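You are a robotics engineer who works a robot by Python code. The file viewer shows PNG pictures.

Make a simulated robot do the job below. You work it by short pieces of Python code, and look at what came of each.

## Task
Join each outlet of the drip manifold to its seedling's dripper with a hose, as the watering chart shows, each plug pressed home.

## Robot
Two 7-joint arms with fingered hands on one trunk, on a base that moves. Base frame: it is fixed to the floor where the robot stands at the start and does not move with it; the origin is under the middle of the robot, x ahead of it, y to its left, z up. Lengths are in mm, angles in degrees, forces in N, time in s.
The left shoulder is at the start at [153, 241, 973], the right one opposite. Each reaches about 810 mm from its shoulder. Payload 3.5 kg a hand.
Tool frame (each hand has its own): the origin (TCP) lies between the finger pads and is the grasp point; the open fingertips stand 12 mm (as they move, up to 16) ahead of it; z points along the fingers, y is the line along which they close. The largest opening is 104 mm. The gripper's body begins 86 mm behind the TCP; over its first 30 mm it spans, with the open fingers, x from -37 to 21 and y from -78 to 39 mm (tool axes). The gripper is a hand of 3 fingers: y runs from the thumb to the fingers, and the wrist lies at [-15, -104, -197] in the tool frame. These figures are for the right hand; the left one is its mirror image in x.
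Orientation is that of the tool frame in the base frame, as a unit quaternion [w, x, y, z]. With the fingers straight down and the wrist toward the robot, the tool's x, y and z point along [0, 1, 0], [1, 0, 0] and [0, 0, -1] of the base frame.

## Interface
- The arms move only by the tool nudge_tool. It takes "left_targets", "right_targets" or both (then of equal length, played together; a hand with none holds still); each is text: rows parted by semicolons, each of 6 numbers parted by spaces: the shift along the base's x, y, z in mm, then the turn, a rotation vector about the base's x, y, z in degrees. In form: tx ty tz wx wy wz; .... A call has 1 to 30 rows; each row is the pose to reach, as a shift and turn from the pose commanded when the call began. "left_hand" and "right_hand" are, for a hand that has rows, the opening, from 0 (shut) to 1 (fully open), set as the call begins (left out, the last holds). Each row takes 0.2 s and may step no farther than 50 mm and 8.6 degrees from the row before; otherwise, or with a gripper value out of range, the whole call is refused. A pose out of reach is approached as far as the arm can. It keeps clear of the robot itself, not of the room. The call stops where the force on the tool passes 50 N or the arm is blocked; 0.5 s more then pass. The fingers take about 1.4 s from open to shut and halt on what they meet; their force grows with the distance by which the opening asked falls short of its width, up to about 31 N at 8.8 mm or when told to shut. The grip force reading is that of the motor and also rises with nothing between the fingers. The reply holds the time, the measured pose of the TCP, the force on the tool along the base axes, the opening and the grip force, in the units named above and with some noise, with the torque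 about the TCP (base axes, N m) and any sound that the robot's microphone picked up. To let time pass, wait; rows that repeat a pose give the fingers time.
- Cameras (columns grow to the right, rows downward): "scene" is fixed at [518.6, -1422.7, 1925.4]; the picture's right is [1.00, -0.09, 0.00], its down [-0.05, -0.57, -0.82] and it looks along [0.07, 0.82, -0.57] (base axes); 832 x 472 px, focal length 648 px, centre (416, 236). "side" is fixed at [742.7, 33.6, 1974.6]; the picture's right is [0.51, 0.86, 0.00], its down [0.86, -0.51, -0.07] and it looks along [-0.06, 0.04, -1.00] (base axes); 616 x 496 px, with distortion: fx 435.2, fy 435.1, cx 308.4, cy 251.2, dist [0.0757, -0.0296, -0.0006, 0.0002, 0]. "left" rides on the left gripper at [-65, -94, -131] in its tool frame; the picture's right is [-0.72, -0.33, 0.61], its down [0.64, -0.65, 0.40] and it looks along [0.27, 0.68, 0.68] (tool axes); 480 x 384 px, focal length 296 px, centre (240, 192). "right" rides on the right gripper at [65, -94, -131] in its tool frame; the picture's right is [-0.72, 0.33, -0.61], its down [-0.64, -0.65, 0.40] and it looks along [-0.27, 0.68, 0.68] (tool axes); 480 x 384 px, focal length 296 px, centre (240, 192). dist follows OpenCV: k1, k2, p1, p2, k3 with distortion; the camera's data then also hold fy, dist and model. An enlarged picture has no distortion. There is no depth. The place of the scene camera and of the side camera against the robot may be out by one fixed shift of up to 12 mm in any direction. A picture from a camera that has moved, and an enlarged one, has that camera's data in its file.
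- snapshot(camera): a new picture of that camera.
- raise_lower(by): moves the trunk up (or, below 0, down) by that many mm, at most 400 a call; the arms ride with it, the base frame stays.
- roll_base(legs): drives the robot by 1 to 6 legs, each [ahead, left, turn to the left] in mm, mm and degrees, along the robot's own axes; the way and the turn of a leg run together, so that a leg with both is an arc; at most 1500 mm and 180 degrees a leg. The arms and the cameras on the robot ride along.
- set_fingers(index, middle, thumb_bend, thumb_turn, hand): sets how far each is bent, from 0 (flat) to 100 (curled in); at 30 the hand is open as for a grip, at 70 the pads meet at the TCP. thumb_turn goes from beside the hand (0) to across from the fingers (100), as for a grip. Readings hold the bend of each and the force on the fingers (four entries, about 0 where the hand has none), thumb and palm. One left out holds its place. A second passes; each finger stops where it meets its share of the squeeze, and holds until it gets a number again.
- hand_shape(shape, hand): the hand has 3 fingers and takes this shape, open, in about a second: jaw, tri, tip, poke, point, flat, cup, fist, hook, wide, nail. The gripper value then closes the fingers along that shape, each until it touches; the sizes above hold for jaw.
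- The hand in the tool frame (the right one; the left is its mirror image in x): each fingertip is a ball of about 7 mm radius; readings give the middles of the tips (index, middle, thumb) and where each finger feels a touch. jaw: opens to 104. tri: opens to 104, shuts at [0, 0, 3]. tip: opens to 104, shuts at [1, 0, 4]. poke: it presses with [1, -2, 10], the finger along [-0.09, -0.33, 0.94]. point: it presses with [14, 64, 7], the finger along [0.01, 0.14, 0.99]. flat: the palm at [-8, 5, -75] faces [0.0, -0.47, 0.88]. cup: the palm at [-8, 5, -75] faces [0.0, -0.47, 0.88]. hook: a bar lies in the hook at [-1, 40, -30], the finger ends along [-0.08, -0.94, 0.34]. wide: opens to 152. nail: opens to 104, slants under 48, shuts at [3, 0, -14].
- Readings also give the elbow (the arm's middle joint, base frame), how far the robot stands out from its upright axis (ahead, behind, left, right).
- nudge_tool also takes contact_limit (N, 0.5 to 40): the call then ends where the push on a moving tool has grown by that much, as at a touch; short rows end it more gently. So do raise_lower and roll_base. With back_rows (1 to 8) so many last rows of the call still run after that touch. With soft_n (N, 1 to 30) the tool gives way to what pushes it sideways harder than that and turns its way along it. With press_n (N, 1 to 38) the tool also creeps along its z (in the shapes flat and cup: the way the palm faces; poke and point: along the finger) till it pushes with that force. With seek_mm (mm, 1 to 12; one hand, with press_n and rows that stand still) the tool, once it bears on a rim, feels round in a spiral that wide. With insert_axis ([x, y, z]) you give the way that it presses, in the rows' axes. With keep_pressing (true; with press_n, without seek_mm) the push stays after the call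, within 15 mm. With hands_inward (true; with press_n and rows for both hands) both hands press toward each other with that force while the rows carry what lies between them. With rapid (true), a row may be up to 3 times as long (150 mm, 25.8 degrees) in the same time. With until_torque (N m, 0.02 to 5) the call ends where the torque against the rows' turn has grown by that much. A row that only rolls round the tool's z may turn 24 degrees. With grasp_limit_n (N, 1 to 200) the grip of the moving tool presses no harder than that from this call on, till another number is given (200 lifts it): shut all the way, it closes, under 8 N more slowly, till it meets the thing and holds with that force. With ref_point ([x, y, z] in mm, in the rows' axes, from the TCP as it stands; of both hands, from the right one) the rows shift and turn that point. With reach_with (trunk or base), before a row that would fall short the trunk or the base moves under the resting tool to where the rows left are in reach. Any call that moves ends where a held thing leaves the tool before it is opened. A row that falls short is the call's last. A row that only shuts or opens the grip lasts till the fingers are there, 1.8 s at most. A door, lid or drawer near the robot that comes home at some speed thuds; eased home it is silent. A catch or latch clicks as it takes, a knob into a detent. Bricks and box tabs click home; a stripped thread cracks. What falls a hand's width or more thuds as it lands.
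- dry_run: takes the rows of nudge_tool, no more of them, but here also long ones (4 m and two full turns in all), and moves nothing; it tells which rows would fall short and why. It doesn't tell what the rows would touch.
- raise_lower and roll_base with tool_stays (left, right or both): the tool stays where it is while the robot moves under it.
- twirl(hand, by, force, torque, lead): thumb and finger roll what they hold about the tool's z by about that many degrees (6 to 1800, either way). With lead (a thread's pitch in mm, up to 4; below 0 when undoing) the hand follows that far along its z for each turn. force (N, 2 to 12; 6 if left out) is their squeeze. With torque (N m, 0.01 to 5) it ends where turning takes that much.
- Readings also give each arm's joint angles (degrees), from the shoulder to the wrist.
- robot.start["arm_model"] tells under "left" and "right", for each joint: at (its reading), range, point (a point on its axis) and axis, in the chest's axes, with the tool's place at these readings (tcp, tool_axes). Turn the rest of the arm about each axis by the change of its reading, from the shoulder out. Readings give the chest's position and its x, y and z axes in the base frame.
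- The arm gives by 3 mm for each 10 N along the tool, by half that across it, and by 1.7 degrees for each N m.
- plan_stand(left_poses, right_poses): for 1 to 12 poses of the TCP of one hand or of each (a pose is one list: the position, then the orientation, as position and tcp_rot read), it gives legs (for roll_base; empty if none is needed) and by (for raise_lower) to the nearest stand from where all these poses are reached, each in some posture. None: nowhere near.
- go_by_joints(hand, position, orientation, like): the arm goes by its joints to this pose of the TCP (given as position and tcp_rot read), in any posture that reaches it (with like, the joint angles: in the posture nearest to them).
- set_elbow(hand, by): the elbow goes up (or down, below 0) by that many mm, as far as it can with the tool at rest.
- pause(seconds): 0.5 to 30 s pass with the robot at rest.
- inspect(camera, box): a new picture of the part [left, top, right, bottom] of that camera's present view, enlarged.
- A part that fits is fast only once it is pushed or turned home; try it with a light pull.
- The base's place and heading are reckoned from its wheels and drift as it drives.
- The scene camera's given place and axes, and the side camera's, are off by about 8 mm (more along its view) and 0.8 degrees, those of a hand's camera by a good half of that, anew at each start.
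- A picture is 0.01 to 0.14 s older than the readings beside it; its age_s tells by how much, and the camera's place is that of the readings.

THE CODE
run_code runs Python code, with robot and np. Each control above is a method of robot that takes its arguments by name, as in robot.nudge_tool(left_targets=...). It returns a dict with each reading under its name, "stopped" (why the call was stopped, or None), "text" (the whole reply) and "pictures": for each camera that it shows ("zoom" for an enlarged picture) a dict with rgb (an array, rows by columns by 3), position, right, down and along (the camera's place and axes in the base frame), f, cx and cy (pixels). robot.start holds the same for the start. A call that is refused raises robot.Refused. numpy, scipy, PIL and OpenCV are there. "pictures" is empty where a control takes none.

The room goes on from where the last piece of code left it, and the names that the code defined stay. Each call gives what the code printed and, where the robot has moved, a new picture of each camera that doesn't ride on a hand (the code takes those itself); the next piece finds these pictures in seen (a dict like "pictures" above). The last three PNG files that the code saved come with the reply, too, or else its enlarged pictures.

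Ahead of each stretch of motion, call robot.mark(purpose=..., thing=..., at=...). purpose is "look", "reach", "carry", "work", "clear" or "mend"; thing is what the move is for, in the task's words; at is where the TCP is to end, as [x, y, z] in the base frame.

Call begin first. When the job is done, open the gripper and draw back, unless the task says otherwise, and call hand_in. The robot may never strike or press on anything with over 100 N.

Request:
begin()

```text
The code runs in /workdir/runs/start0.
time_s: 0.0
left_position: [393.3, 355.0, 1080.0]
left_tcp_rot: [0.0, 0.708, 0.707, -0.001]
left_wrist_force: [0.0, -0.8, 0.1]
left_ft_torque: [0.0, 0.03, 0.02]
left_grip_width: 103.5
left_gripper_force: 0.1
left_shape: jaw
left_bend: [30.0, 30.0, 30.0, 97.0]
left_finger forces: [0.0, 0.0, 0.0, 0.0, 0.0, 0.1]
left_fingertips: [[-6.2, 57.7, 2.8], [10.9, 60.1, 3.8], [0.0, -59.2, 2.5]]
left_joint angles: [164.5, 75.5, -74.8, 115.7, 108.0, -115.2, 44.9]
left_elbow: [210.0, 523.6, 1058.4]
right_position: [472.1, -28.1, 1068.5]
right_tcp_rot: [0.0, 0.707, 0.707, 0.001]
right_wrist_force: [0.7, 0.4, 0.5]
right_ft_torque: [0.0, -0.01, -0.02]
right_grip_width: 103.4
right_gripper_force: 0.1
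right_shape: jaw
right_bend: [30.0, 30.0, 30.0, 97.0]
right_finger forces: [0.1, 0.0, 0.1, 0.0, 0.0, 0.0]
right_fingertips: [[5.4, 57.9, 2.5], [-11.0, 58.6, 4.6], [-0.1, -58.7, 1.8]]
right_joint angles: [143.8, 14.5, -64.0, 101.0, -90.3, 115.2, -94.8]
right_elbow: [399.1, -289.2, 1143.0]
trunk travel left (down, up): [-75.0, 679.0]
robot x, y, heading: [2.3, 4.6, -0.0]
stands out: [548.0, 240.0, 593.0, 355.0]
chest position: [133.9, -0.2, 981.4]
chest axes: [[0.9282, 0.0, -0.3722], [0.0, 1.0, 0.0], [0.3722, 0.0, 0.9282]]
at 0 s; pictures: scene, side
```

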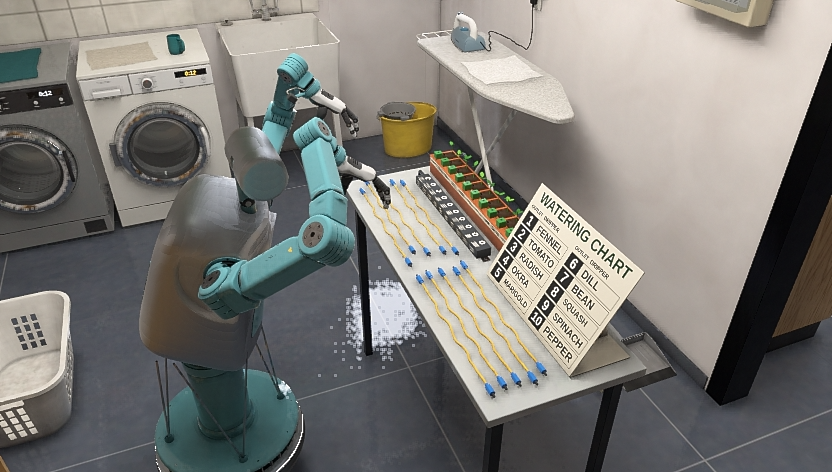

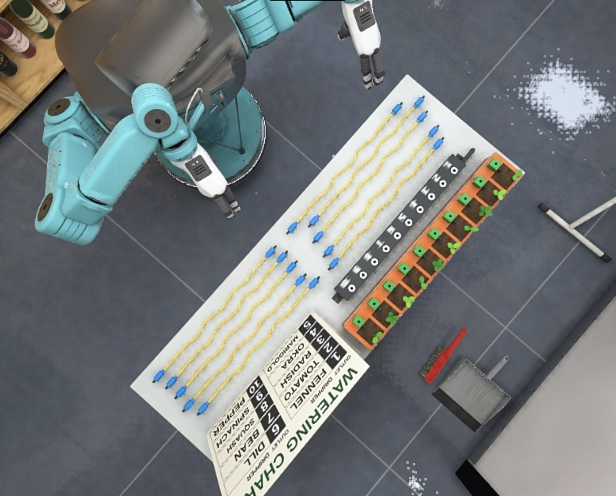

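```python
from PIL import Image
print(robot.start.keys())
for k,v in robot.start['pictures'].items():
    print(k, {a:b for a,b in v.items() if a!='rgb'})
r=robot.inspect(camera='scene', box=[480,170,660,390]); Image.fromarray(r['pictures']['zoom']['rgb']).save('a.png'); print(r['text'])
r=robot.inspect(camera='scene', box=[400,130,540,270]); Image.fromarray(r['pictures']['zoom']['rgb']).save('b.png')
r=robot.inspect(camera='side', box=[320,135,540,360]); Image.fromarray(r['pictures']['zoom']['rgb']).save('c.png')
print({a:b for a,b in r['pictures']['zoom'].items() if a!='rgb'}, r['pictures']['zoom']['rgb'].shape)
print(robot.start['arm_model'])
```

```text
dict_keys(['stopped', 'text', 'time_s', 'left_position', 'left_tcp_rot', 'left_wrist_force', 'left_ft_torque', 'left_grip_width', 'left_gripper_force', 'left_shape', 'left_bend', 'left_finger forces', 'left_fingertips', 'left_joint angles', 'left_elbow', 'right_position', 'right_tcp_rot', 'right_wrist_force', 'right_ft_torque', 'right_grip_width', 'right_gripper_force', 'right_shape', 'right_bend', 'right_finger forces', 'right_fingertips', 'right_joint angles', 'right_elbow', 'trunk travel left (down, up)', 'robot x, y, heading', 'stands out', 'chest position', 'chest axes', 'pictures', 'arm_model'])
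scene {'position': array([  518.6, -1422.7,  1925.4]), 'right': array([ 0.9963, -0.0856,  0.    ]), 'down': array([-0.049 , -0.5706, -0.8198]), 'along': array([ 0.0702,  0.8168, -0.5727]), 'f': 648.4, 'cx': 416.0, 'cy': 236.0, 'age_s': 0.076}
right {'position': array([ 377.7,   38.6, 1199.6]), 'right': array([ 0.327 , -0.7183,  0.6141]), 'down': array([-0.651 , -0.6423, -0.4048]), 'along': array([ 0.6851, -0.2674, -0.6776]), 'f': 295.6, 'cx': 240.0, 'cy': 192.0, 'age_s': 0.04}
left {'position': array([ 298.8,  291.2, 1211.8]), 'right': array([-0.3264, -0.7193, -0.6132]), 'down': array([-0.6531,  0.6406, -0.4039]), 'along': array([ 0.6834,  0.2687, -0.6788]), 'f': 295.6, 'cx': 240.0, 'cy': 192.0, 'age_s': 0.046}
side {'position': array([ 742.7,   33.6, 1974.6]), 'right': array([0.5137, 0.858 , 0.    ]), 'down': array([ 0.8558, -0.5124, -0.0704]), 'along': array([-0.0604,  0.0362, -0.9975]), 'f': 435.2, 'cx': 308.4, 'cy': 251.2, 'fy': 435.1, 'dist': array([ 0.0757, -0.0296, -0.0006,  0.0002,  0.    ]), 'model': 'radial', 'age_s': 0.083}
2.15 times; it has an f, cx and cy of its own
{'position': array([ 742.7,   33.6, 1974.6]), 'right': array([0.5137, 0.858 , 0.    ]), 'down': array([ 0.8558, -0.5124, -0.0704]), 'along': array([-0.0604,  0.0362, -0.9975]), 'f': 972.8, 'cx': 40.9, 'cy': 258.2, 'age_s': 0.083} (500, 616, 3)
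{'left': {'at': [164.5, 75.46, -74.78, 115.72, 108.03, -115.17, 44.86], 'range': [[-66.0, 170.0], [-23.0, 147.0], [-147.0, 147.0], [2.0, 144.0], [-164.0, 164.0], [-115.0, 115.0], [-172.0, 172.0]], 'point': [[20.0, 173.5, 0.0], [20.0, 240.5, 0.0], [26.1, 328.1, 21.9], [40.2, 525.5, 100.8], [39.0, 490.7, 187.7], [32.9, 369.8, 333.3], [80.0, 369.8, 304.9]], 'axis': [[0.0, -1.0, 0.0], [-0.9636, 0.0, 0.2673], [-0.0671, -0.968, -0.2419], [0.9977, -0.0659, -0.0131], [0.0321, 0.6384, -0.769], [-0.365, -0.7088, -0.6036], [-0.8558, 0.0001, 0.5174]], 'slides': [False, False, False, False, False, False, False], 'tcp': [203.3, 354.7, 189.1], 'tool_axes': [[0.0001, 1.0, -0.0001], [0.9282, 0.0, 0.3721], [0.3721, -0.0001, -0.9282]]}, 'right': {'at': [143.8, 14.54, -64.02, 100.96, -90.29, 115.16, -94.77], 'range': [[-66.0, 170.0], [-23.0, 147.0], [-147.0, 147.0], [2.0, 144.0], [-164.0, 164.0], [-115.0, 115.0], [-172.0, 172.0]], 'point': [[20.0, -173.5, 0.0], [20.0, -240.5, 0.0], [71.7, -263.2, 70.7], [186.1, -291.3, 248.2], [172.1, -213.2, 298.0], [110.6, -42.5, 351.9], [157.7, -42.5, 323.4]], 'axis': [[0.0, -1.0, 0.0], [0.8069, 0.0, -0.5906], [0.5717, -0.2511, 0.7811], [-0.7903, -0.4241, 0.4422], [-0.3248, 0.902, 0.2845], [-0.5155, 0.0833, -0.8528], [0.8558, 0.0, -0.5173]], 'slides': [False, False, False, False, False, False, False], 'tcp': [280.9, -27.4, 207.7], 'tool_axes': [[0.0, 1.0, 0.0001], [0.9282, -0.0001, 0.3722], [0.3722, 0.0001, -0.9282]]}}
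at 0 s; pictures: a.png, b.png, c.png
```

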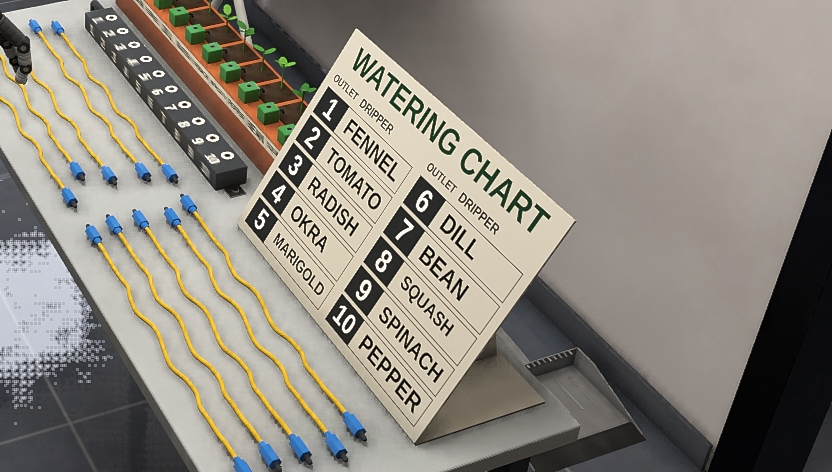

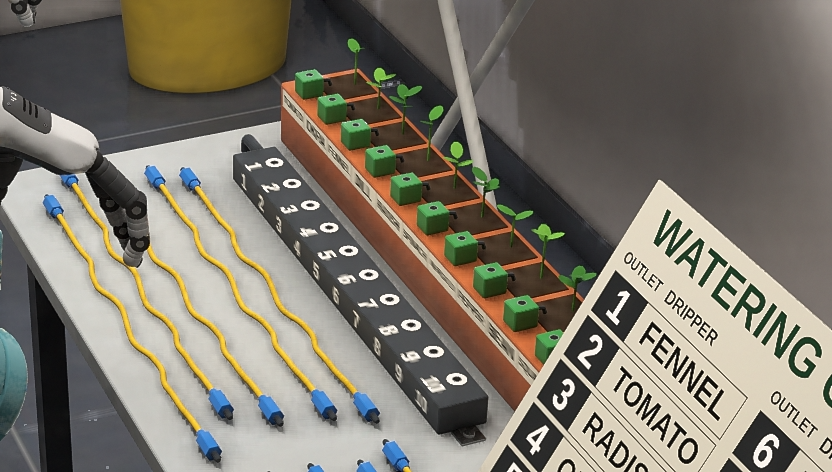

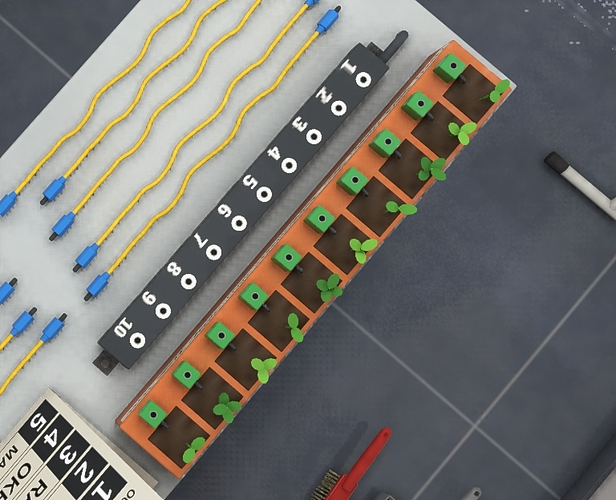

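```python
a=robot.snapshot(camera='left')['pictures']['left']; b=robot.snapshot(camera='right')['pictures']['right']
Image.fromarray(np.hstack([a['rgb'],b['rgb']])).resize((1440,576)).save('a.png')
r=robot.inspect(camera='scene', box=[425,150,505,250]); Image.fromarray(r['pictures']['zoom']['rgb']).save('b.png')
r=robot.inspect(camera='side', box=[130,220,340,430]); Image.fromarray(r['pictures']['zoom']['rgb']).save('c.png')
```

```text
at 0 s; pictures: a.png, b.png, c.png
```

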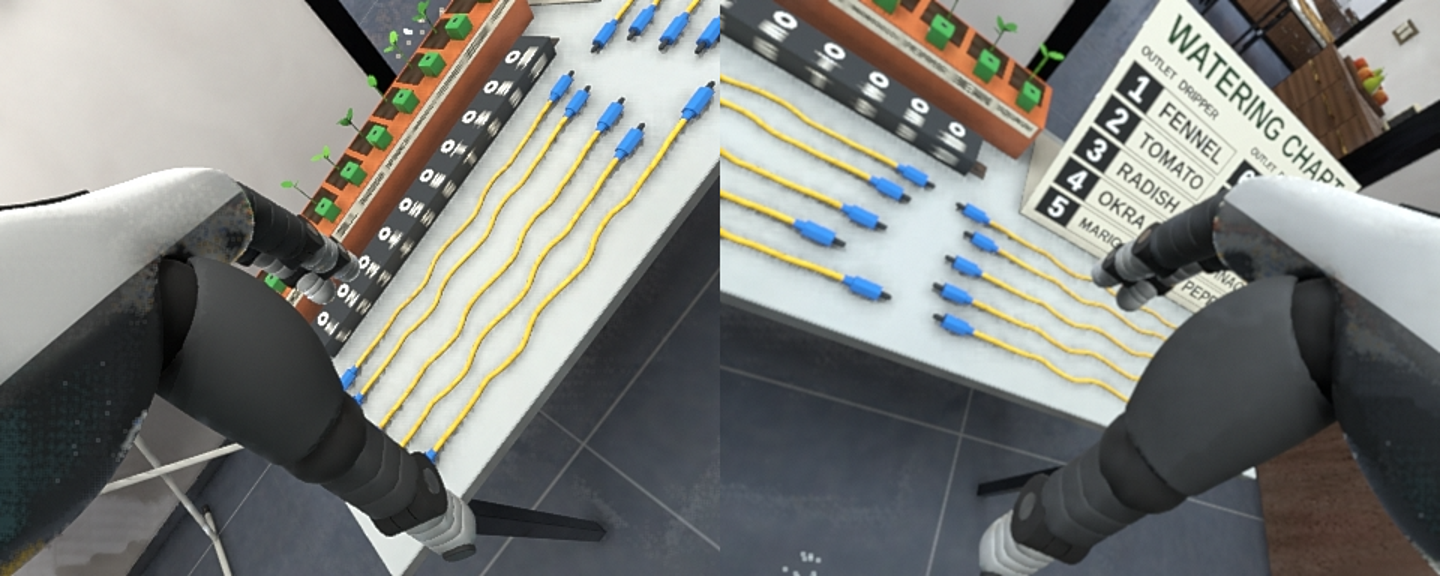

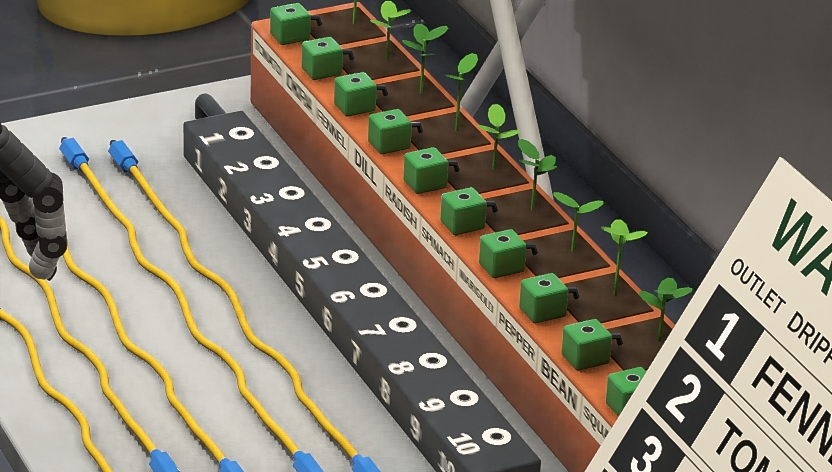

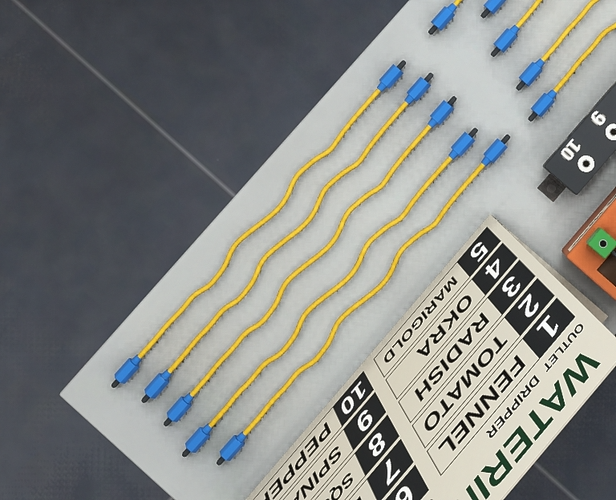

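```python
r=robot.inspect(camera='scene', box=[425,150,480,205]); Image.fromarray(r['pictures']['zoom']['rgb']).save('a.png');print(r['text'])
r=robot.inspect(camera='scene', box=[455,195,510,250]); Image.fromarray(r['pictures']['zoom']['rgb']).save('b.png')
r=robot.inspect(camera='side', box=[260,210,360,310]); Image.fromarray(r['pictures']['zoom']['rgb']).save('c.png');print(r['text'])
```

```text
8.58 times; it has an f, cx and cy of its own
5.01 times; it has an f, cx and cy of its own
at 0 s; pictures: a.png, b.png, c.png
```

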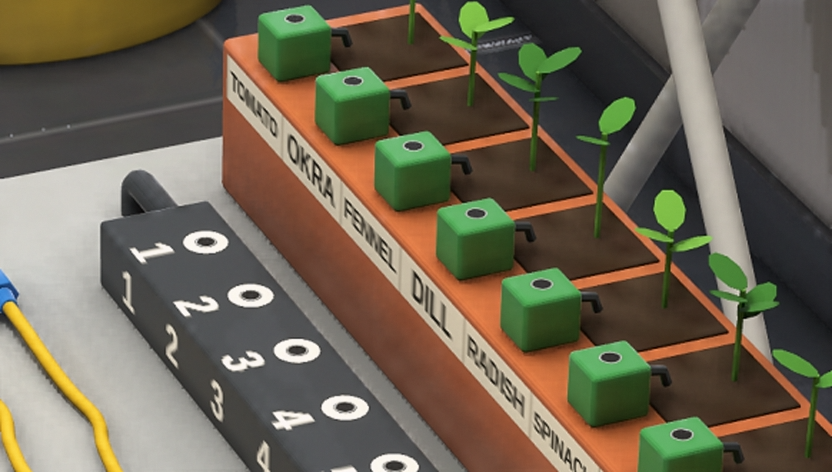

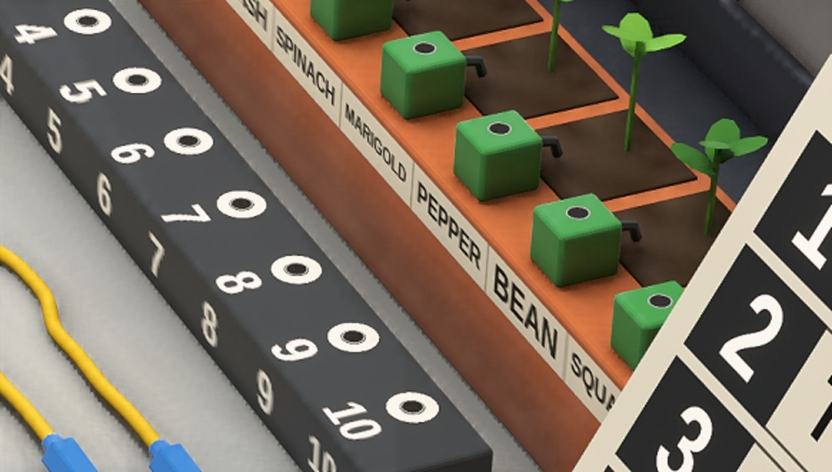

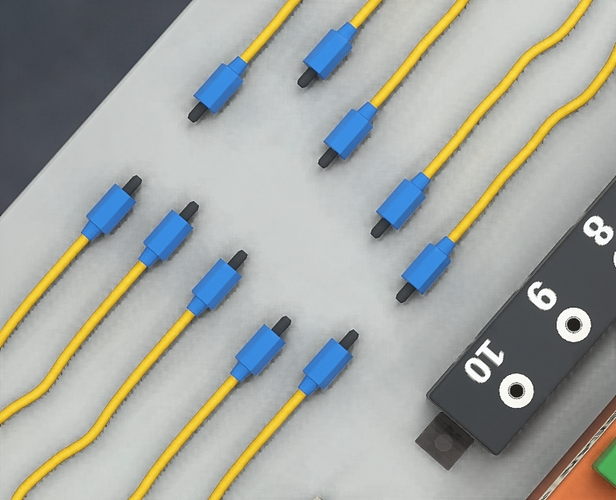

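```python
r=robot.inspect(camera='right', box=[30,90,210,235]); Image.fromarray(r['pictures']['zoom']['rgb']).save('a.png');print(r['text'])
r=robot.inspect(camera='right', box=[80,0,230,120]); Image.fromarray(r['pictures']['zoom']['rgb']).save('b.png')
r=robot.inspect(camera='scene', box=[470,350,560,405]); Image.fromarray(r['pictures']['zoom']['rgb']).save('c.png');print(r['text'])
```

```text
2.65 times; it has an f, cx and cy of its own
8.58 times; it has an f, cx and cy of its own
at 0 s; pictures: a.png, b.png, c.png
```

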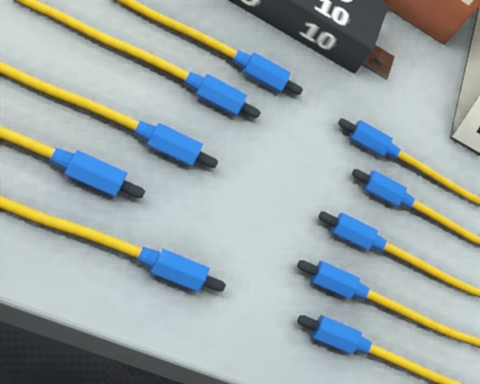

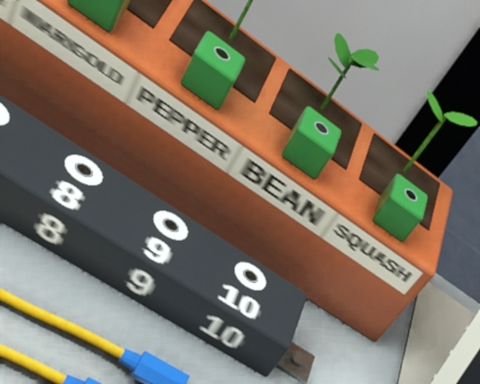

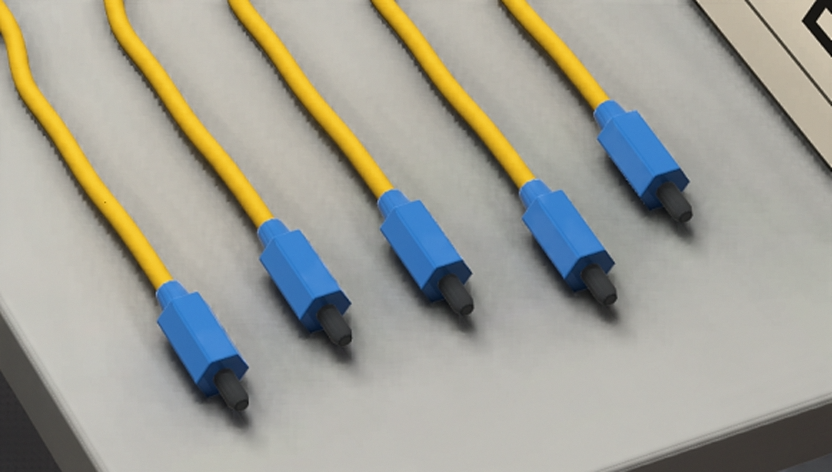

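```python
import cv2, pickle
from scipy.spatial.transform import Rotation as Ro
from scipy import ndimage as ndi
from scipy.optimize import least_squares
np.set_printoptions(precision=1, suppress=True, linewidth=160)
def zoom(cam, box): return robot.inspect(camera=cam, box=[int(round(b)) for b in box])['pictures']['zoom']
def Rc(p):
    M=np.array([p['right'],p['down'],p['along']],float); U,_,V=np.linalg.svd(M); return U@V
def ray(p,uv):
    u,v=uv
    x=(u-p['cx'])/p['f']; y=(v-p['cy'])/p.get('fy',p['f'])
    if 'dist' in p and p['dist'] is not None:
        K=np.array([[p['f'],0,p['cx']],[0,p['fy'],p['cy']],[0,0,1]])
        x,y=cv2.undistortPoints(np.array([[[u,v]]],float),K,np.array(p['dist']))[0,0]
    d=Rc(p).T@np.array([x,y,1.]); return np.array(p['position'],float), d/np.linalg.norm(d)
def proj(p,X):
    X=np.asarray(X,float); c=(X-p['position'])@Rc(p).T
    x=c[...,0]/c[...,2]; y=c[...,1]/c[...,2]
    if 'dist' in p and p['dist'] is not None:
        k1,k2,p1,p2,k3=p['dist']; r2=x*x+y*y; s=1+k1*r2+k2*r2**2+k3*r2**3
        x,y=x*s+2*p1*x*y+p2*(r2+2*x*x), y*s+p1*(r2+2*y*y)+2*p2*x*y
    return np.stack([x*p['f']+p['cx'], y*p.get('fy',p['f'])+p['cy']],-1)
def onz(p,uv,z):
    o,d=ray(p,uv); return o+d*(z-o[2])/d[2]
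def tri(rays):
    A=np.zeros((3,3)); b=np.zeros(3)
    for o,d in rays:
        M=np.eye(3)-np.outer(d,d); A+=M; b+=M@o
    X=np.linalg.solve(A,b)
    return X,[np.linalg.norm(np.cross(X-o,d)) for o,d in rays]
def save(p,name,s=1):
    a=p['rgb'] if isinstance(p,dict) else p
    im=Image.fromarray(np.ascontiguousarray(a))
    if s!=1: im=im.resize((int(im.width*s),int(im.height*s)),Image.LANCZOS)
    im.save(name)
S=robot.start['pictures']
# rough triangulation
for n,(a,b) in {'o1':((429,175),(454,170)),'o10':((480,252),(352,289)),'d1':((439.5,153),(495,165))}.items():
    print(n,tri([ray(S['scene'],a),ray(S['side'],b)]))
print('corner',tri([ray(S['scene'],(489,421)),ray(S['side'],(131,386))]))
print('corner',tri([ray(S['scene'],(344,181)),ray(S['side'],(408,74))]))
z1=zoom('side',[430,140,530,220]); save(z1,'a.png'); print(z1['f'],z1['cx'],z1['cy'])
z2=zoom('side',[330,260,430,350]); save(z2,'b.png')
z3=zoom('side',[375,85,475,165]); save(z3,'c.png')
```

```text
o1 (array([707.9, 512.3, 826.5]), [np.float64(21.91307764535861), np.float64(21.913077645358715)])
o10 (array([832.6, 124.7, 771.2]), [np.float64(11.76536465915575), np.float64(11.765364659155658)])
d1 (array([752.3, 589. , 868.4]), [np.float64(21.684224980889987), np.float64(21.684224980889777)])
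corner (array([ 746.4, -510.3,  784.7]), [np.float64(10.297894442969053), np.float64(10.297894442969014)])
corner (array([416.1, 554.8, 797.7]), [np.float64(22.293873628459277), np.float64(22.29387362845937)])
2743.8 -757.9 693.5
at 0 s; pictures: a.png, b.png, c.png
```

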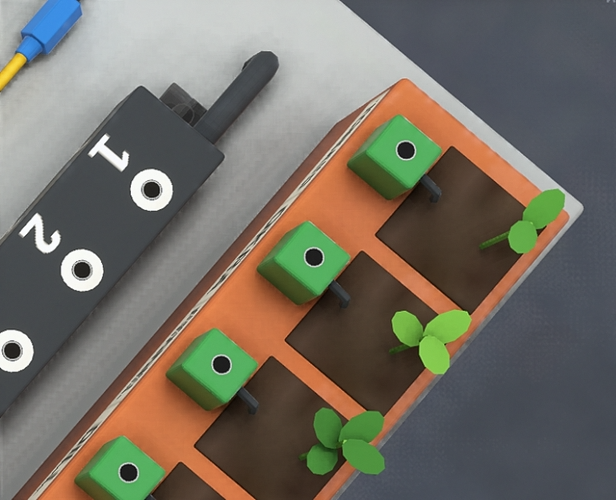

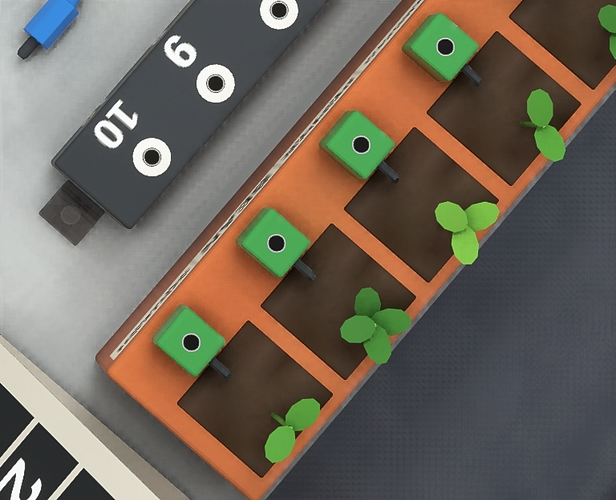

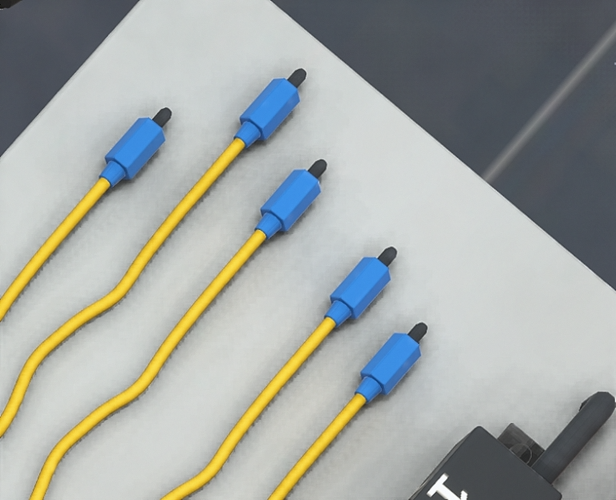

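```python
def hsv(p): return cv2.cvtColor(np.ascontiguousarray(p['rgb']),cv2.COLOR_RGB2HSV).astype(int)
def find_holes(p, minpx=12):
    # dark blobs enclosed by white ring (outlets) or by green (drippers)
    H=hsv(p); out=[]
    white=(H[...,2]>170)&(H[...,1]<70)
    green=(H[...,0]>45)&(H[...,0]<85)&(H[...,1]>70)&(H[...,2]>60)
    for kind,m in (('o',white),('d',green)):
        m=cv2.morphologyEx(m.astype(np.uint8),cv2.MORPH_CLOSE,np.ones((2,2),np.uint8),anchor=(0,0))>0 if False else m
        f=ndi.binary_fill_holes(m); hole=f&~m
        L,n=ndi.label(hole)
        for i in range(1,n+1):
            ys,xs=np.nonzero(L==i)
            if len(xs)<minpx: continue
            if np.median(H[ys,xs,2])>130: continue
            c=np.cov(np.stack([xs,ys])); ev=np.linalg.eigvalsh(c)
            fill=len(xs)/(4*np.pi*np.sqrt(max(ev[0]*ev[1],1e-9)))
            if fill<0.93: continue
            if kind=='o':
                Lf,_=ndi.label(f); yy,xx=np.nonzero(Lf==Lf[ys[0],xs[0]])
                if np.hypot(xx.mean()-xs.mean(),yy.mean()-ys.mean())>0.3*np.sqrt(len(xs)): continue
                if len(xx)<2.2*len(xs) or len(xx)>14*len(xs): continue
                out.append((kind,xx.mean()+.5,yy.mean()+.5,len(xs),len(xx)))
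            else: out.append((kind,xs.mean()+.5,ys.mean()+.5,len(xs),0))
    return out
def find_blue(p,minpx=60):
    H=hsv(p); m=(H[...,0]>98)&(H[...,0]<115)&(H[...,1]>135)&(H[...,2]>70)
    m=ndi.binary_fill_holes(ndi.binary_opening(m,iterations=1))
    L,n=ndi.label(m); out=[]
    for i in range(1,n+1):
        ys,xs=np.nonzero(L==i)
        if len(xs)<minpx: continue
        edge=xs.min()<2 or ys.min()<2 or xs.max()>m.shape[1]-3 or ys.max()>m.shape[0]-3
        out.append(dict(uv=np.array([xs.mean()+.5,ys.mean()+.5]),n=len(xs),edge=edge,xs=xs,ys=ys))
    return out
Z={}
Z['side']=[zoom('side',b) for b in ([430,140,530,220],[395,180,495,260],[360,220,460,300],[325,265,425,345],[375,85,475,165],[260,212,360,292],[140,350,240,430])]
Z['scene']=[zoom('scene',b) for b in ([400,145,520,213],[420,195,540,263],[340,160,460,228],[380,230,500,298],[455,345,575,413])]
Z['right']=[zoom('right',b) for b in ([0,0,120,96],[100,0,220,96],[70,90,190,186],[80,150,200,246])]
Z['left']=[zoom('left',b) for b in ([260,0,380,96],[220,60,340,156],[170,120,290,216],[170,170,290,266],[360,0,480,96],[360,30,480,126],[200,230,320,326])]
for cam in Z:
    ims=[]
    for p in Z[cam]:
        im=p['rgb'].copy()
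        for h in find_holes(p): cv2.drawMarker(im,(int(h[1]),int(h[2])),(255,0,0),cv2.MARKER_CROSS,20,2)
        for b in find_blue(p): 
            if not b['edge']: cv2.drawMarker(im,tuple(int(x) for x in b['uv']),(255,0,255),cv2.MARKER_CROSS,20,2)
        ims.append(cv2.resize(im,(480,int(480*im.shape[0]/im.shape[1]))))
    while len(ims)%4: ims.append(np.zeros_like(ims[0]))
    Z[cam+'_m']=None if False else None
    globals()['M_'+cam]=np.vstack([np.hstack(ims[i:i+4]) for i in range(0,len(ims),4)])
    if cam=='left': break
```

```text
Traceback (most recent call last):
  File "code6", line 41, in <module>
    for cam in Z:
               ^
RuntimeError: dictionary changed size during iteration
at 0 s; pictures: 038_zoom.png, 039_zoom.png, 040_zoom.png
```

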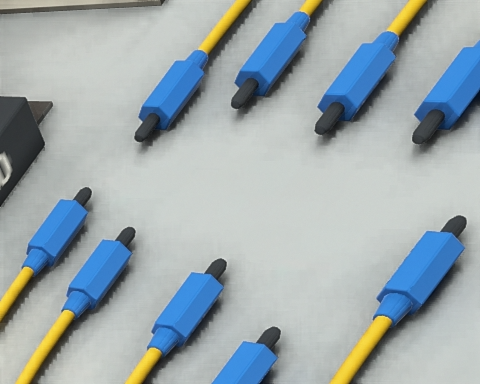

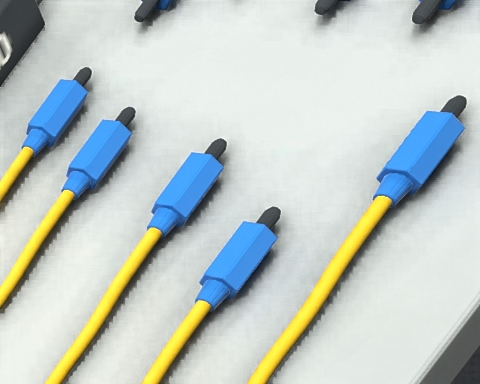

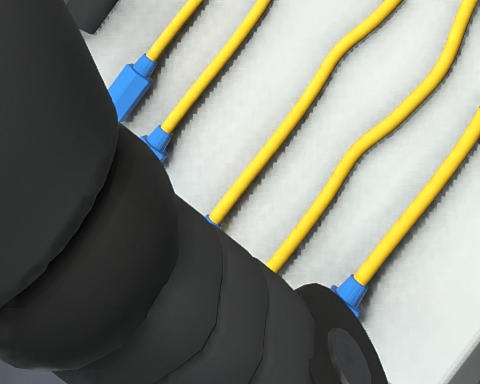

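```python
Z.pop('side_m',None)
def sheet(ims,ncol=4,w=480):
    ims=[cv2.resize(im,(w,int(w*im.shape[0]/im.shape[1])),interpolation=cv2.INTER_AREA) for im in ims]
    h=max(i.shape[0] for i in ims); ims=[np.pad(i,((0,h-i.shape[0]),(0,0),(0,0))) for i in ims]
    ncol=min(ncol,len(ims))
    while len(ims)%ncol: ims.append(np.zeros_like(ims[0]))
    return np.vstack([np.hstack(ims[i:i+ncol]) for i in range(0,len(ims),ncol)])
M={}
for cam in list(Z):
    ims=[]
    for p in Z[cam]:
        im=p['rgb'].copy()
        for h in find_holes(p): cv2.drawMarker(im,(int(h[1]),int(h[2])),(255,0,0),cv2.MARKER_CROSS,20,2)
        for b in find_blue(p): 
            if not b['edge']: cv2.drawMarker(im,tuple(int(x) for x in b['uv']),(255,0,255),cv2.MARKER_CROSS,20,2)
        ims.append(im)
    M[cam]=sheet(ims)
save(M['side'],'a.png'); save(np.vstack([M['scene'],M['right']]),'b.png'); save(M['left'],'c.png')
```

```text
at 0 s; pictures: a.png, b.png, c.png
```

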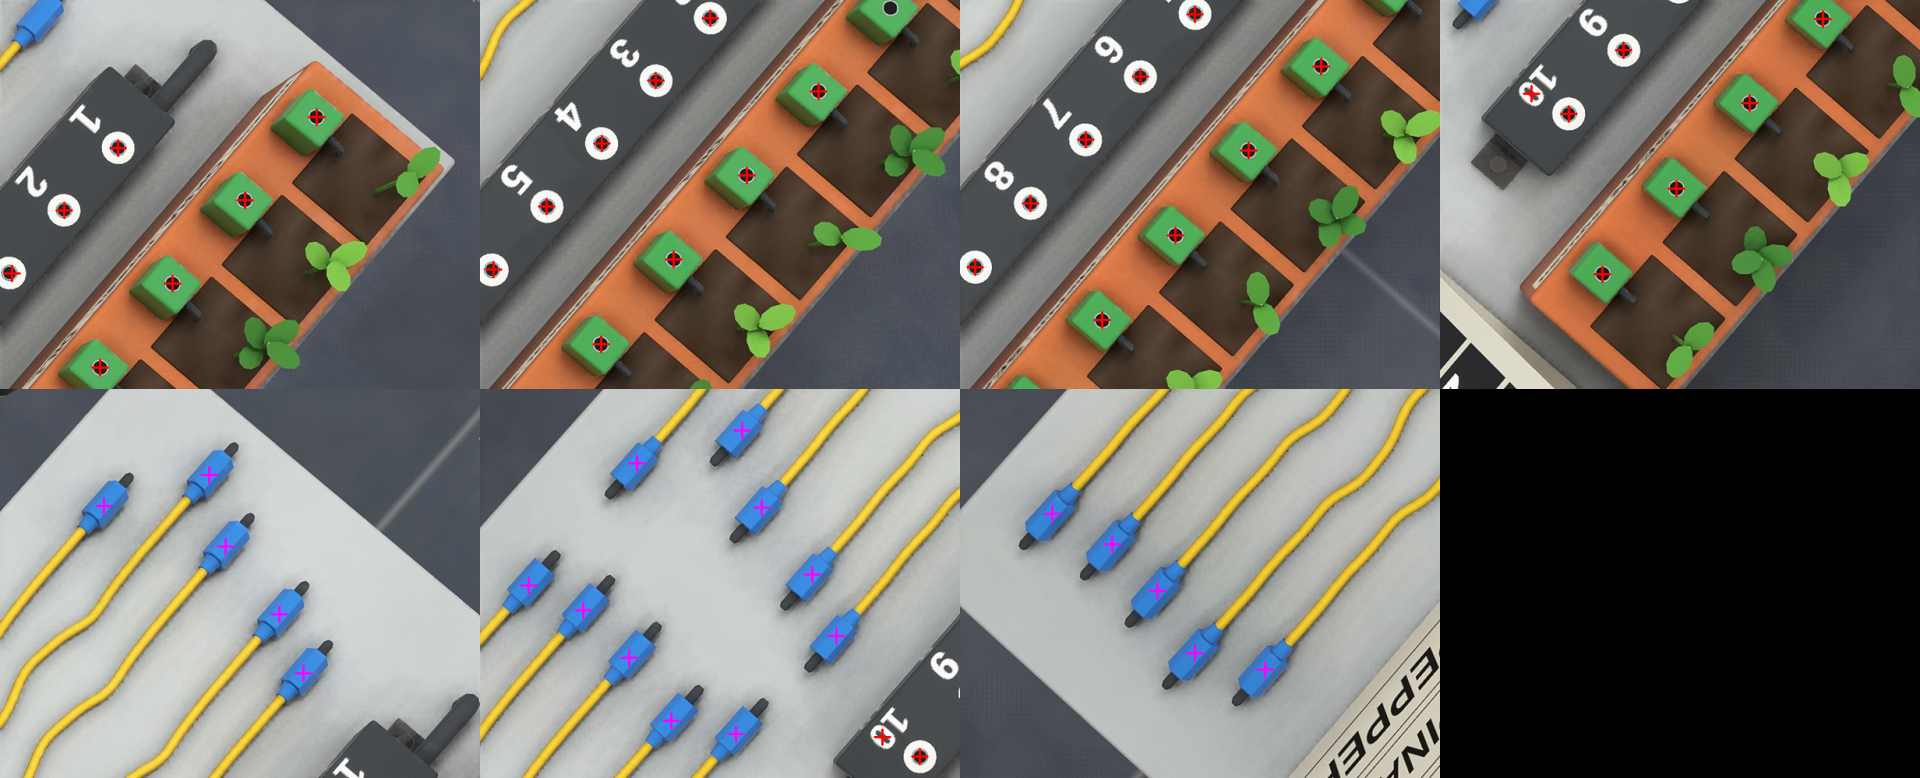

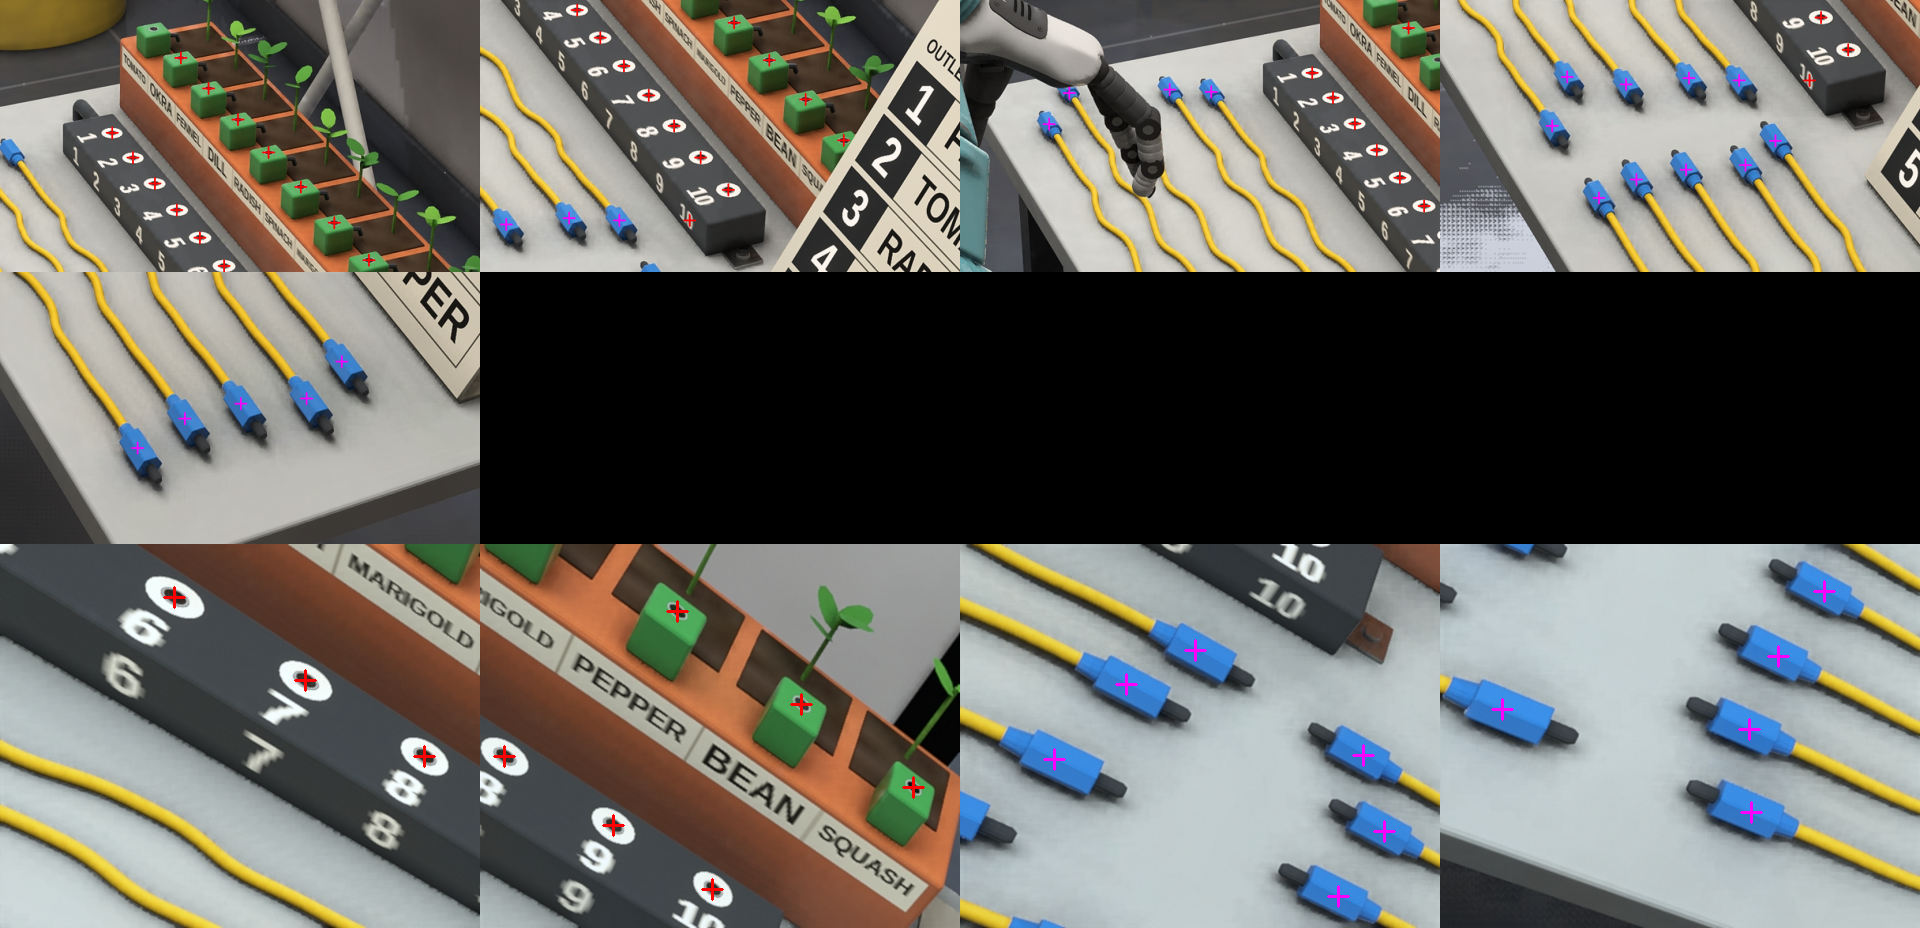

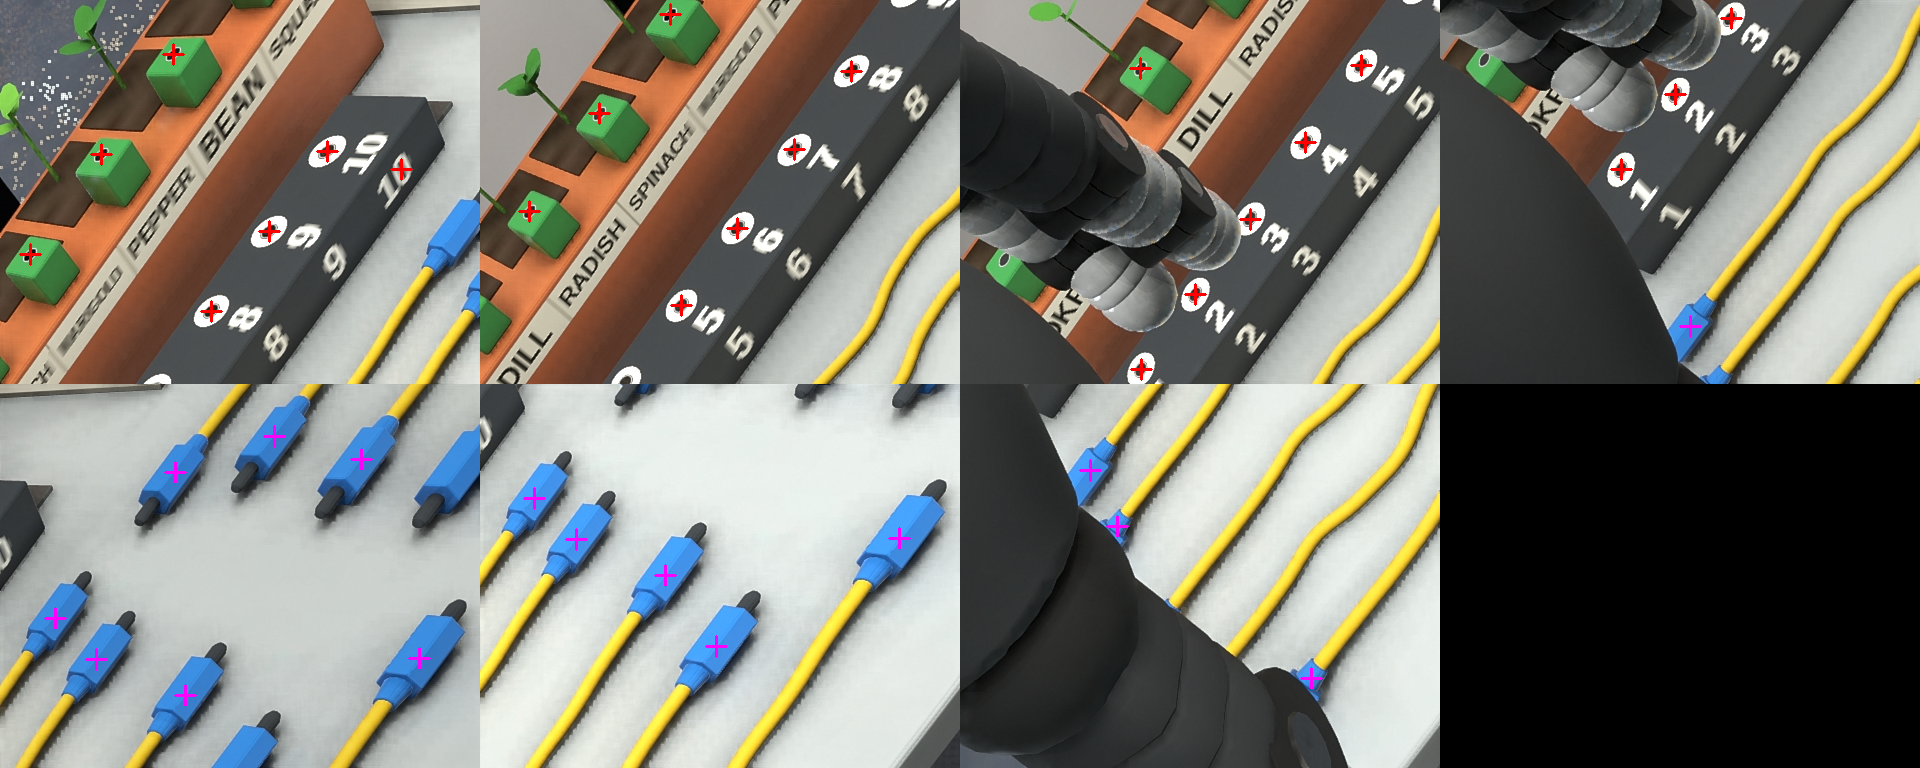

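```python
lab={
('side',0):dict(o1=(118,148),o2=(64,210),d1=(316,117),d2=(244,200),d3=(172,283),d4=(100,367)),
('side',1):dict(o2=(230,18),o3=(176,80),o4=(121,143),o5=(67,206),d3=(338,91),d4=(267,175),d5=(194,259),d6=(121,344)),
('side',2):dict(o6=(180,76),o7=(126,140),o8=(70,203),d5=(361,66),d6=(288,150),d7=(215,235),d8=(142,320)),
('side',3):dict(o9=(183,50),o10=(129,114),d7=(383,18),d8=(310,103),d9=(236,188),d10=(162,274)),
('side',4):dict(A1L=(104,117),A2L=(209,86),A3L=(226,157),A4L=(279,225),A5L=(304,284)),
('side',5):dict(A1R=(157,74),A2R=(262,42),A3R=(282,119),A4R=(332,186),A5R=(357,247),B1L=(49,196),B2L=(103,221),B3L=(149,269),B4L=(191,331),B5L=(256,345)),
('side',6):dict(B1R=(92,125),B2R=(152,156),B3R=(198,202),B4R=(235,264),B5R=(305,281)),
('scene',0):dict(o1=(112,133),o2=(133,158),o3=(155,184),o4=(177,210),o5=(200,238),d2=(181,58),d3=(209,88),d4=(238,120),d5=(268,152),d6=(301,187),d7=(334,222)),
('scene',1):dict(o5=(120,37),o6=(144,66),o7=(169,95),o8=(194,126),o9=(221,157),o10=(248,190),d7=(254,22),d8=(289,60),d9=(326,99),d10=(364,140)),
('scene',2):dict(A1L=(89,124),A4L=(210,90),A5L=(251,92)),
('scene',3):dict(A1R=(113,126),A2R=(127,77),A3R=(186,84),A4R=(249,78),A5R=(299,81),B1L=(158,197),B2L=(197,179),B3L=(246,169),B4L=(305,165),B5L=(336,140)),
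('scene',4):dict(B1R=(138,177),B2R=(185,147),B3R=(241,132),B4R=(307,126),B5R=(342,90)),
('right',0):dict(o6=(174,53),o7=(305,136),o8=(424,212)),
('right',1):dict(o9=(133,282),o10=(232,345),d8=(197,67),d9=(321,160),d10=(433,243)),
('right',2):dict(A5R=(235,106),A4R=(166,140),A3R=(94,215),B5L=(403,211),B4L=(424,287),B3L=(378,352)),
('right',3):dict(A1R=(62,165),B2L=(309,185),B1L=(311,268)),
('left',0):dict(o10=(327,152),o9=(269,231),o8=(211,311),d9=(173,54),d8=(101,154),d7=(30,254)),
('left',1):dict(o7=(314,149),o6=(257,228),o5=(201,305),d6=(119,113),d5=(49,211)),
('left',2):dict(o4=(345,142),o2=(235,294),d4=(180,68)),
('left',3):dict(o1=(181,169)),
('left',4):dict(B5L=(175,88),B4L=(274,52),B3L=(361,75)),
('left',5):dict(A5R=(54,114),A4R=(96,155),A3R=(185,191),A2R=(236,262),A1R=(419,154)),
}
OBS=[]
for (cam,i),L in lab.items():
    p=Z[cam][i]; s=p['rgb'].shape[1]/480
    cand=[np.array(h[1:3]) for h in find_holes(p)]+[b['uv'] for b in find_blue(p)]
    for n,uv in L.items():
        d=[np.linalg.norm(c-np.array(uv)*s) for c in cand]; j=np.argmin(d)
        if d[j]>6: print('miss',cam,i,n); continue
        OBS.append((cam,p,n,cand[j]))
CAMS=['side','scene','right','left']
names=sorted({o[2] for o in OBS})
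def corr(p,c):
    # c: 3 shift (camera axes), 3 rotation (deg, camera axes)
    R=Rc(p); q=dict(p); q['position']=np.array(p['position'])+R.T@c[:3]
    R2=Ro.from_rotvec(np.radians(c[3:6])).as_matrix()@R
    q['right'],q['down'],q['along']=R2; return q
X0={n:tri([ray(o[1],o[3]) for o in OBS if o[2]==n])[0] if len({o[0] for o in OBS if o[2]==n})>1 else onz(*[(o[1],o[3]) for o in OBS if o[2]==n][0],780 if n[0] in 'AB' else 860) for n in names}
def unpack(x):
    C={c:x[6*i:6*i+6] for i,c in enumerate(CAMS)}
    X={n:x[24+3*i:27+3*i] for i,n in enumerate(names)}
    return C,X,x[-3:]
def res(x):
    C,X,zz=unpack(x); r=[]
    for cam,p,n,uv in OBS:
        q=corr(p,C[cam]); dist=np.linalg.norm(X[n]-q['position'])
        e=(proj(q,X[n])-uv)/p['f']*dist
        r+=list(e/(0.25 if n[0] in 'od' else 1.2))
    for c in CAMS:
        sp,sr=(9,0.6) if c in('side','scene') else (3,0.35)
        r+=list(C[c][:3]/sp)+list(C[c][3:]/sr)
    for n in names: r.append((X[n][2]-zz['od'.find(n[0])])/(0.2 if n[0] in 'od' else .5))
    return np.array(r)
x0=np.concatenate([np.zeros(24)]+[X0[n] for n in names]+[[800,860,780]])
sol=least_squares(res,x0); C,X,zz=unpack(sol.x)
print(sol.cost,len(sol.fun),zz)
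np.set_printoptions(precision=2)
for c in CAMS: print(c,C[c])
np.set_printoptions(precision=1)
for k in 'od':
    print(np.array([X[f'{k}{i}'] for i in range(1,11)]))
for n in names:
    if n[0] in 'AB': print(n,X[n])
```

```text
12.086099223311003 316 [833.  894.9 812.7]
side [-9.12 -1.18  0.61 -0.11 -0.13 -0.18]
scene [-6.64 -1.63  1.   -0.43  0.9   0.28]
right [-0.15 -0.77  4.62  0.23 -0.23  0.07]
left [-1.88  1.07 -3.19  0.1   0.06  0.09]
[[683.3 510.7 833.1]
 [697.2 467.  833.1]
 [711.2 423.4 833. ]
 [725.1 379.8 833. ]
 [739.  336.2 833. ]
 [752.9 292.5 833. ]
 [766.9 248.8 833. ]
 [780.8 205.2 833. ]
 [794.8 161.5 833. ]
 [808.7 117.9 833. ]]
[[725.2 580.5 894.9]
 [742.6 525.5 894.9]
 [760.2 470.4 894.9]
 [777.7 415.4 894.9]
 [795.3 360.4 894.9]
 [812.9 305.4 894.9]
 [830.5 250.3 894.9]
 [848.  195.3 894.9]
 [865.5 140.2 894.9]
 [883.1  85.3 894.9]]
A1L [458.2 476.2 812.7]
A1R [588.2  68.9 812.7]
A2L [474.1 536.3 812.7]
A2R [602.7 128.8 812.7]
A3L [513.6 522.3 812.7]
A3R [645.2 115.9 812.7]
A4L [562.2 527.5 812.7]
A4R [692.  120.5 812.7]
A5L [597.7 520.8 812.7]
A5R [728.4 114.2 812.7]
B1L [615.6 -17.6 812.8]
B1R [ 742.6 -424.8  812.8]
B2L [643.3   1.3 812.8]
B2R [ 773.3 -404.8  812.8]
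B3L [679.   10.2 812.7]
B3R [ 807.3 -396.4  812.8]
B4L [721.   12.1 812.7]
B4R [ 845.9 -395.4  812.8]
B5L [745.9  39.  812.7]
B5R [ 872.7 -368.   812.8]
at 0 s; pictures: none, as the robot has not moved
```

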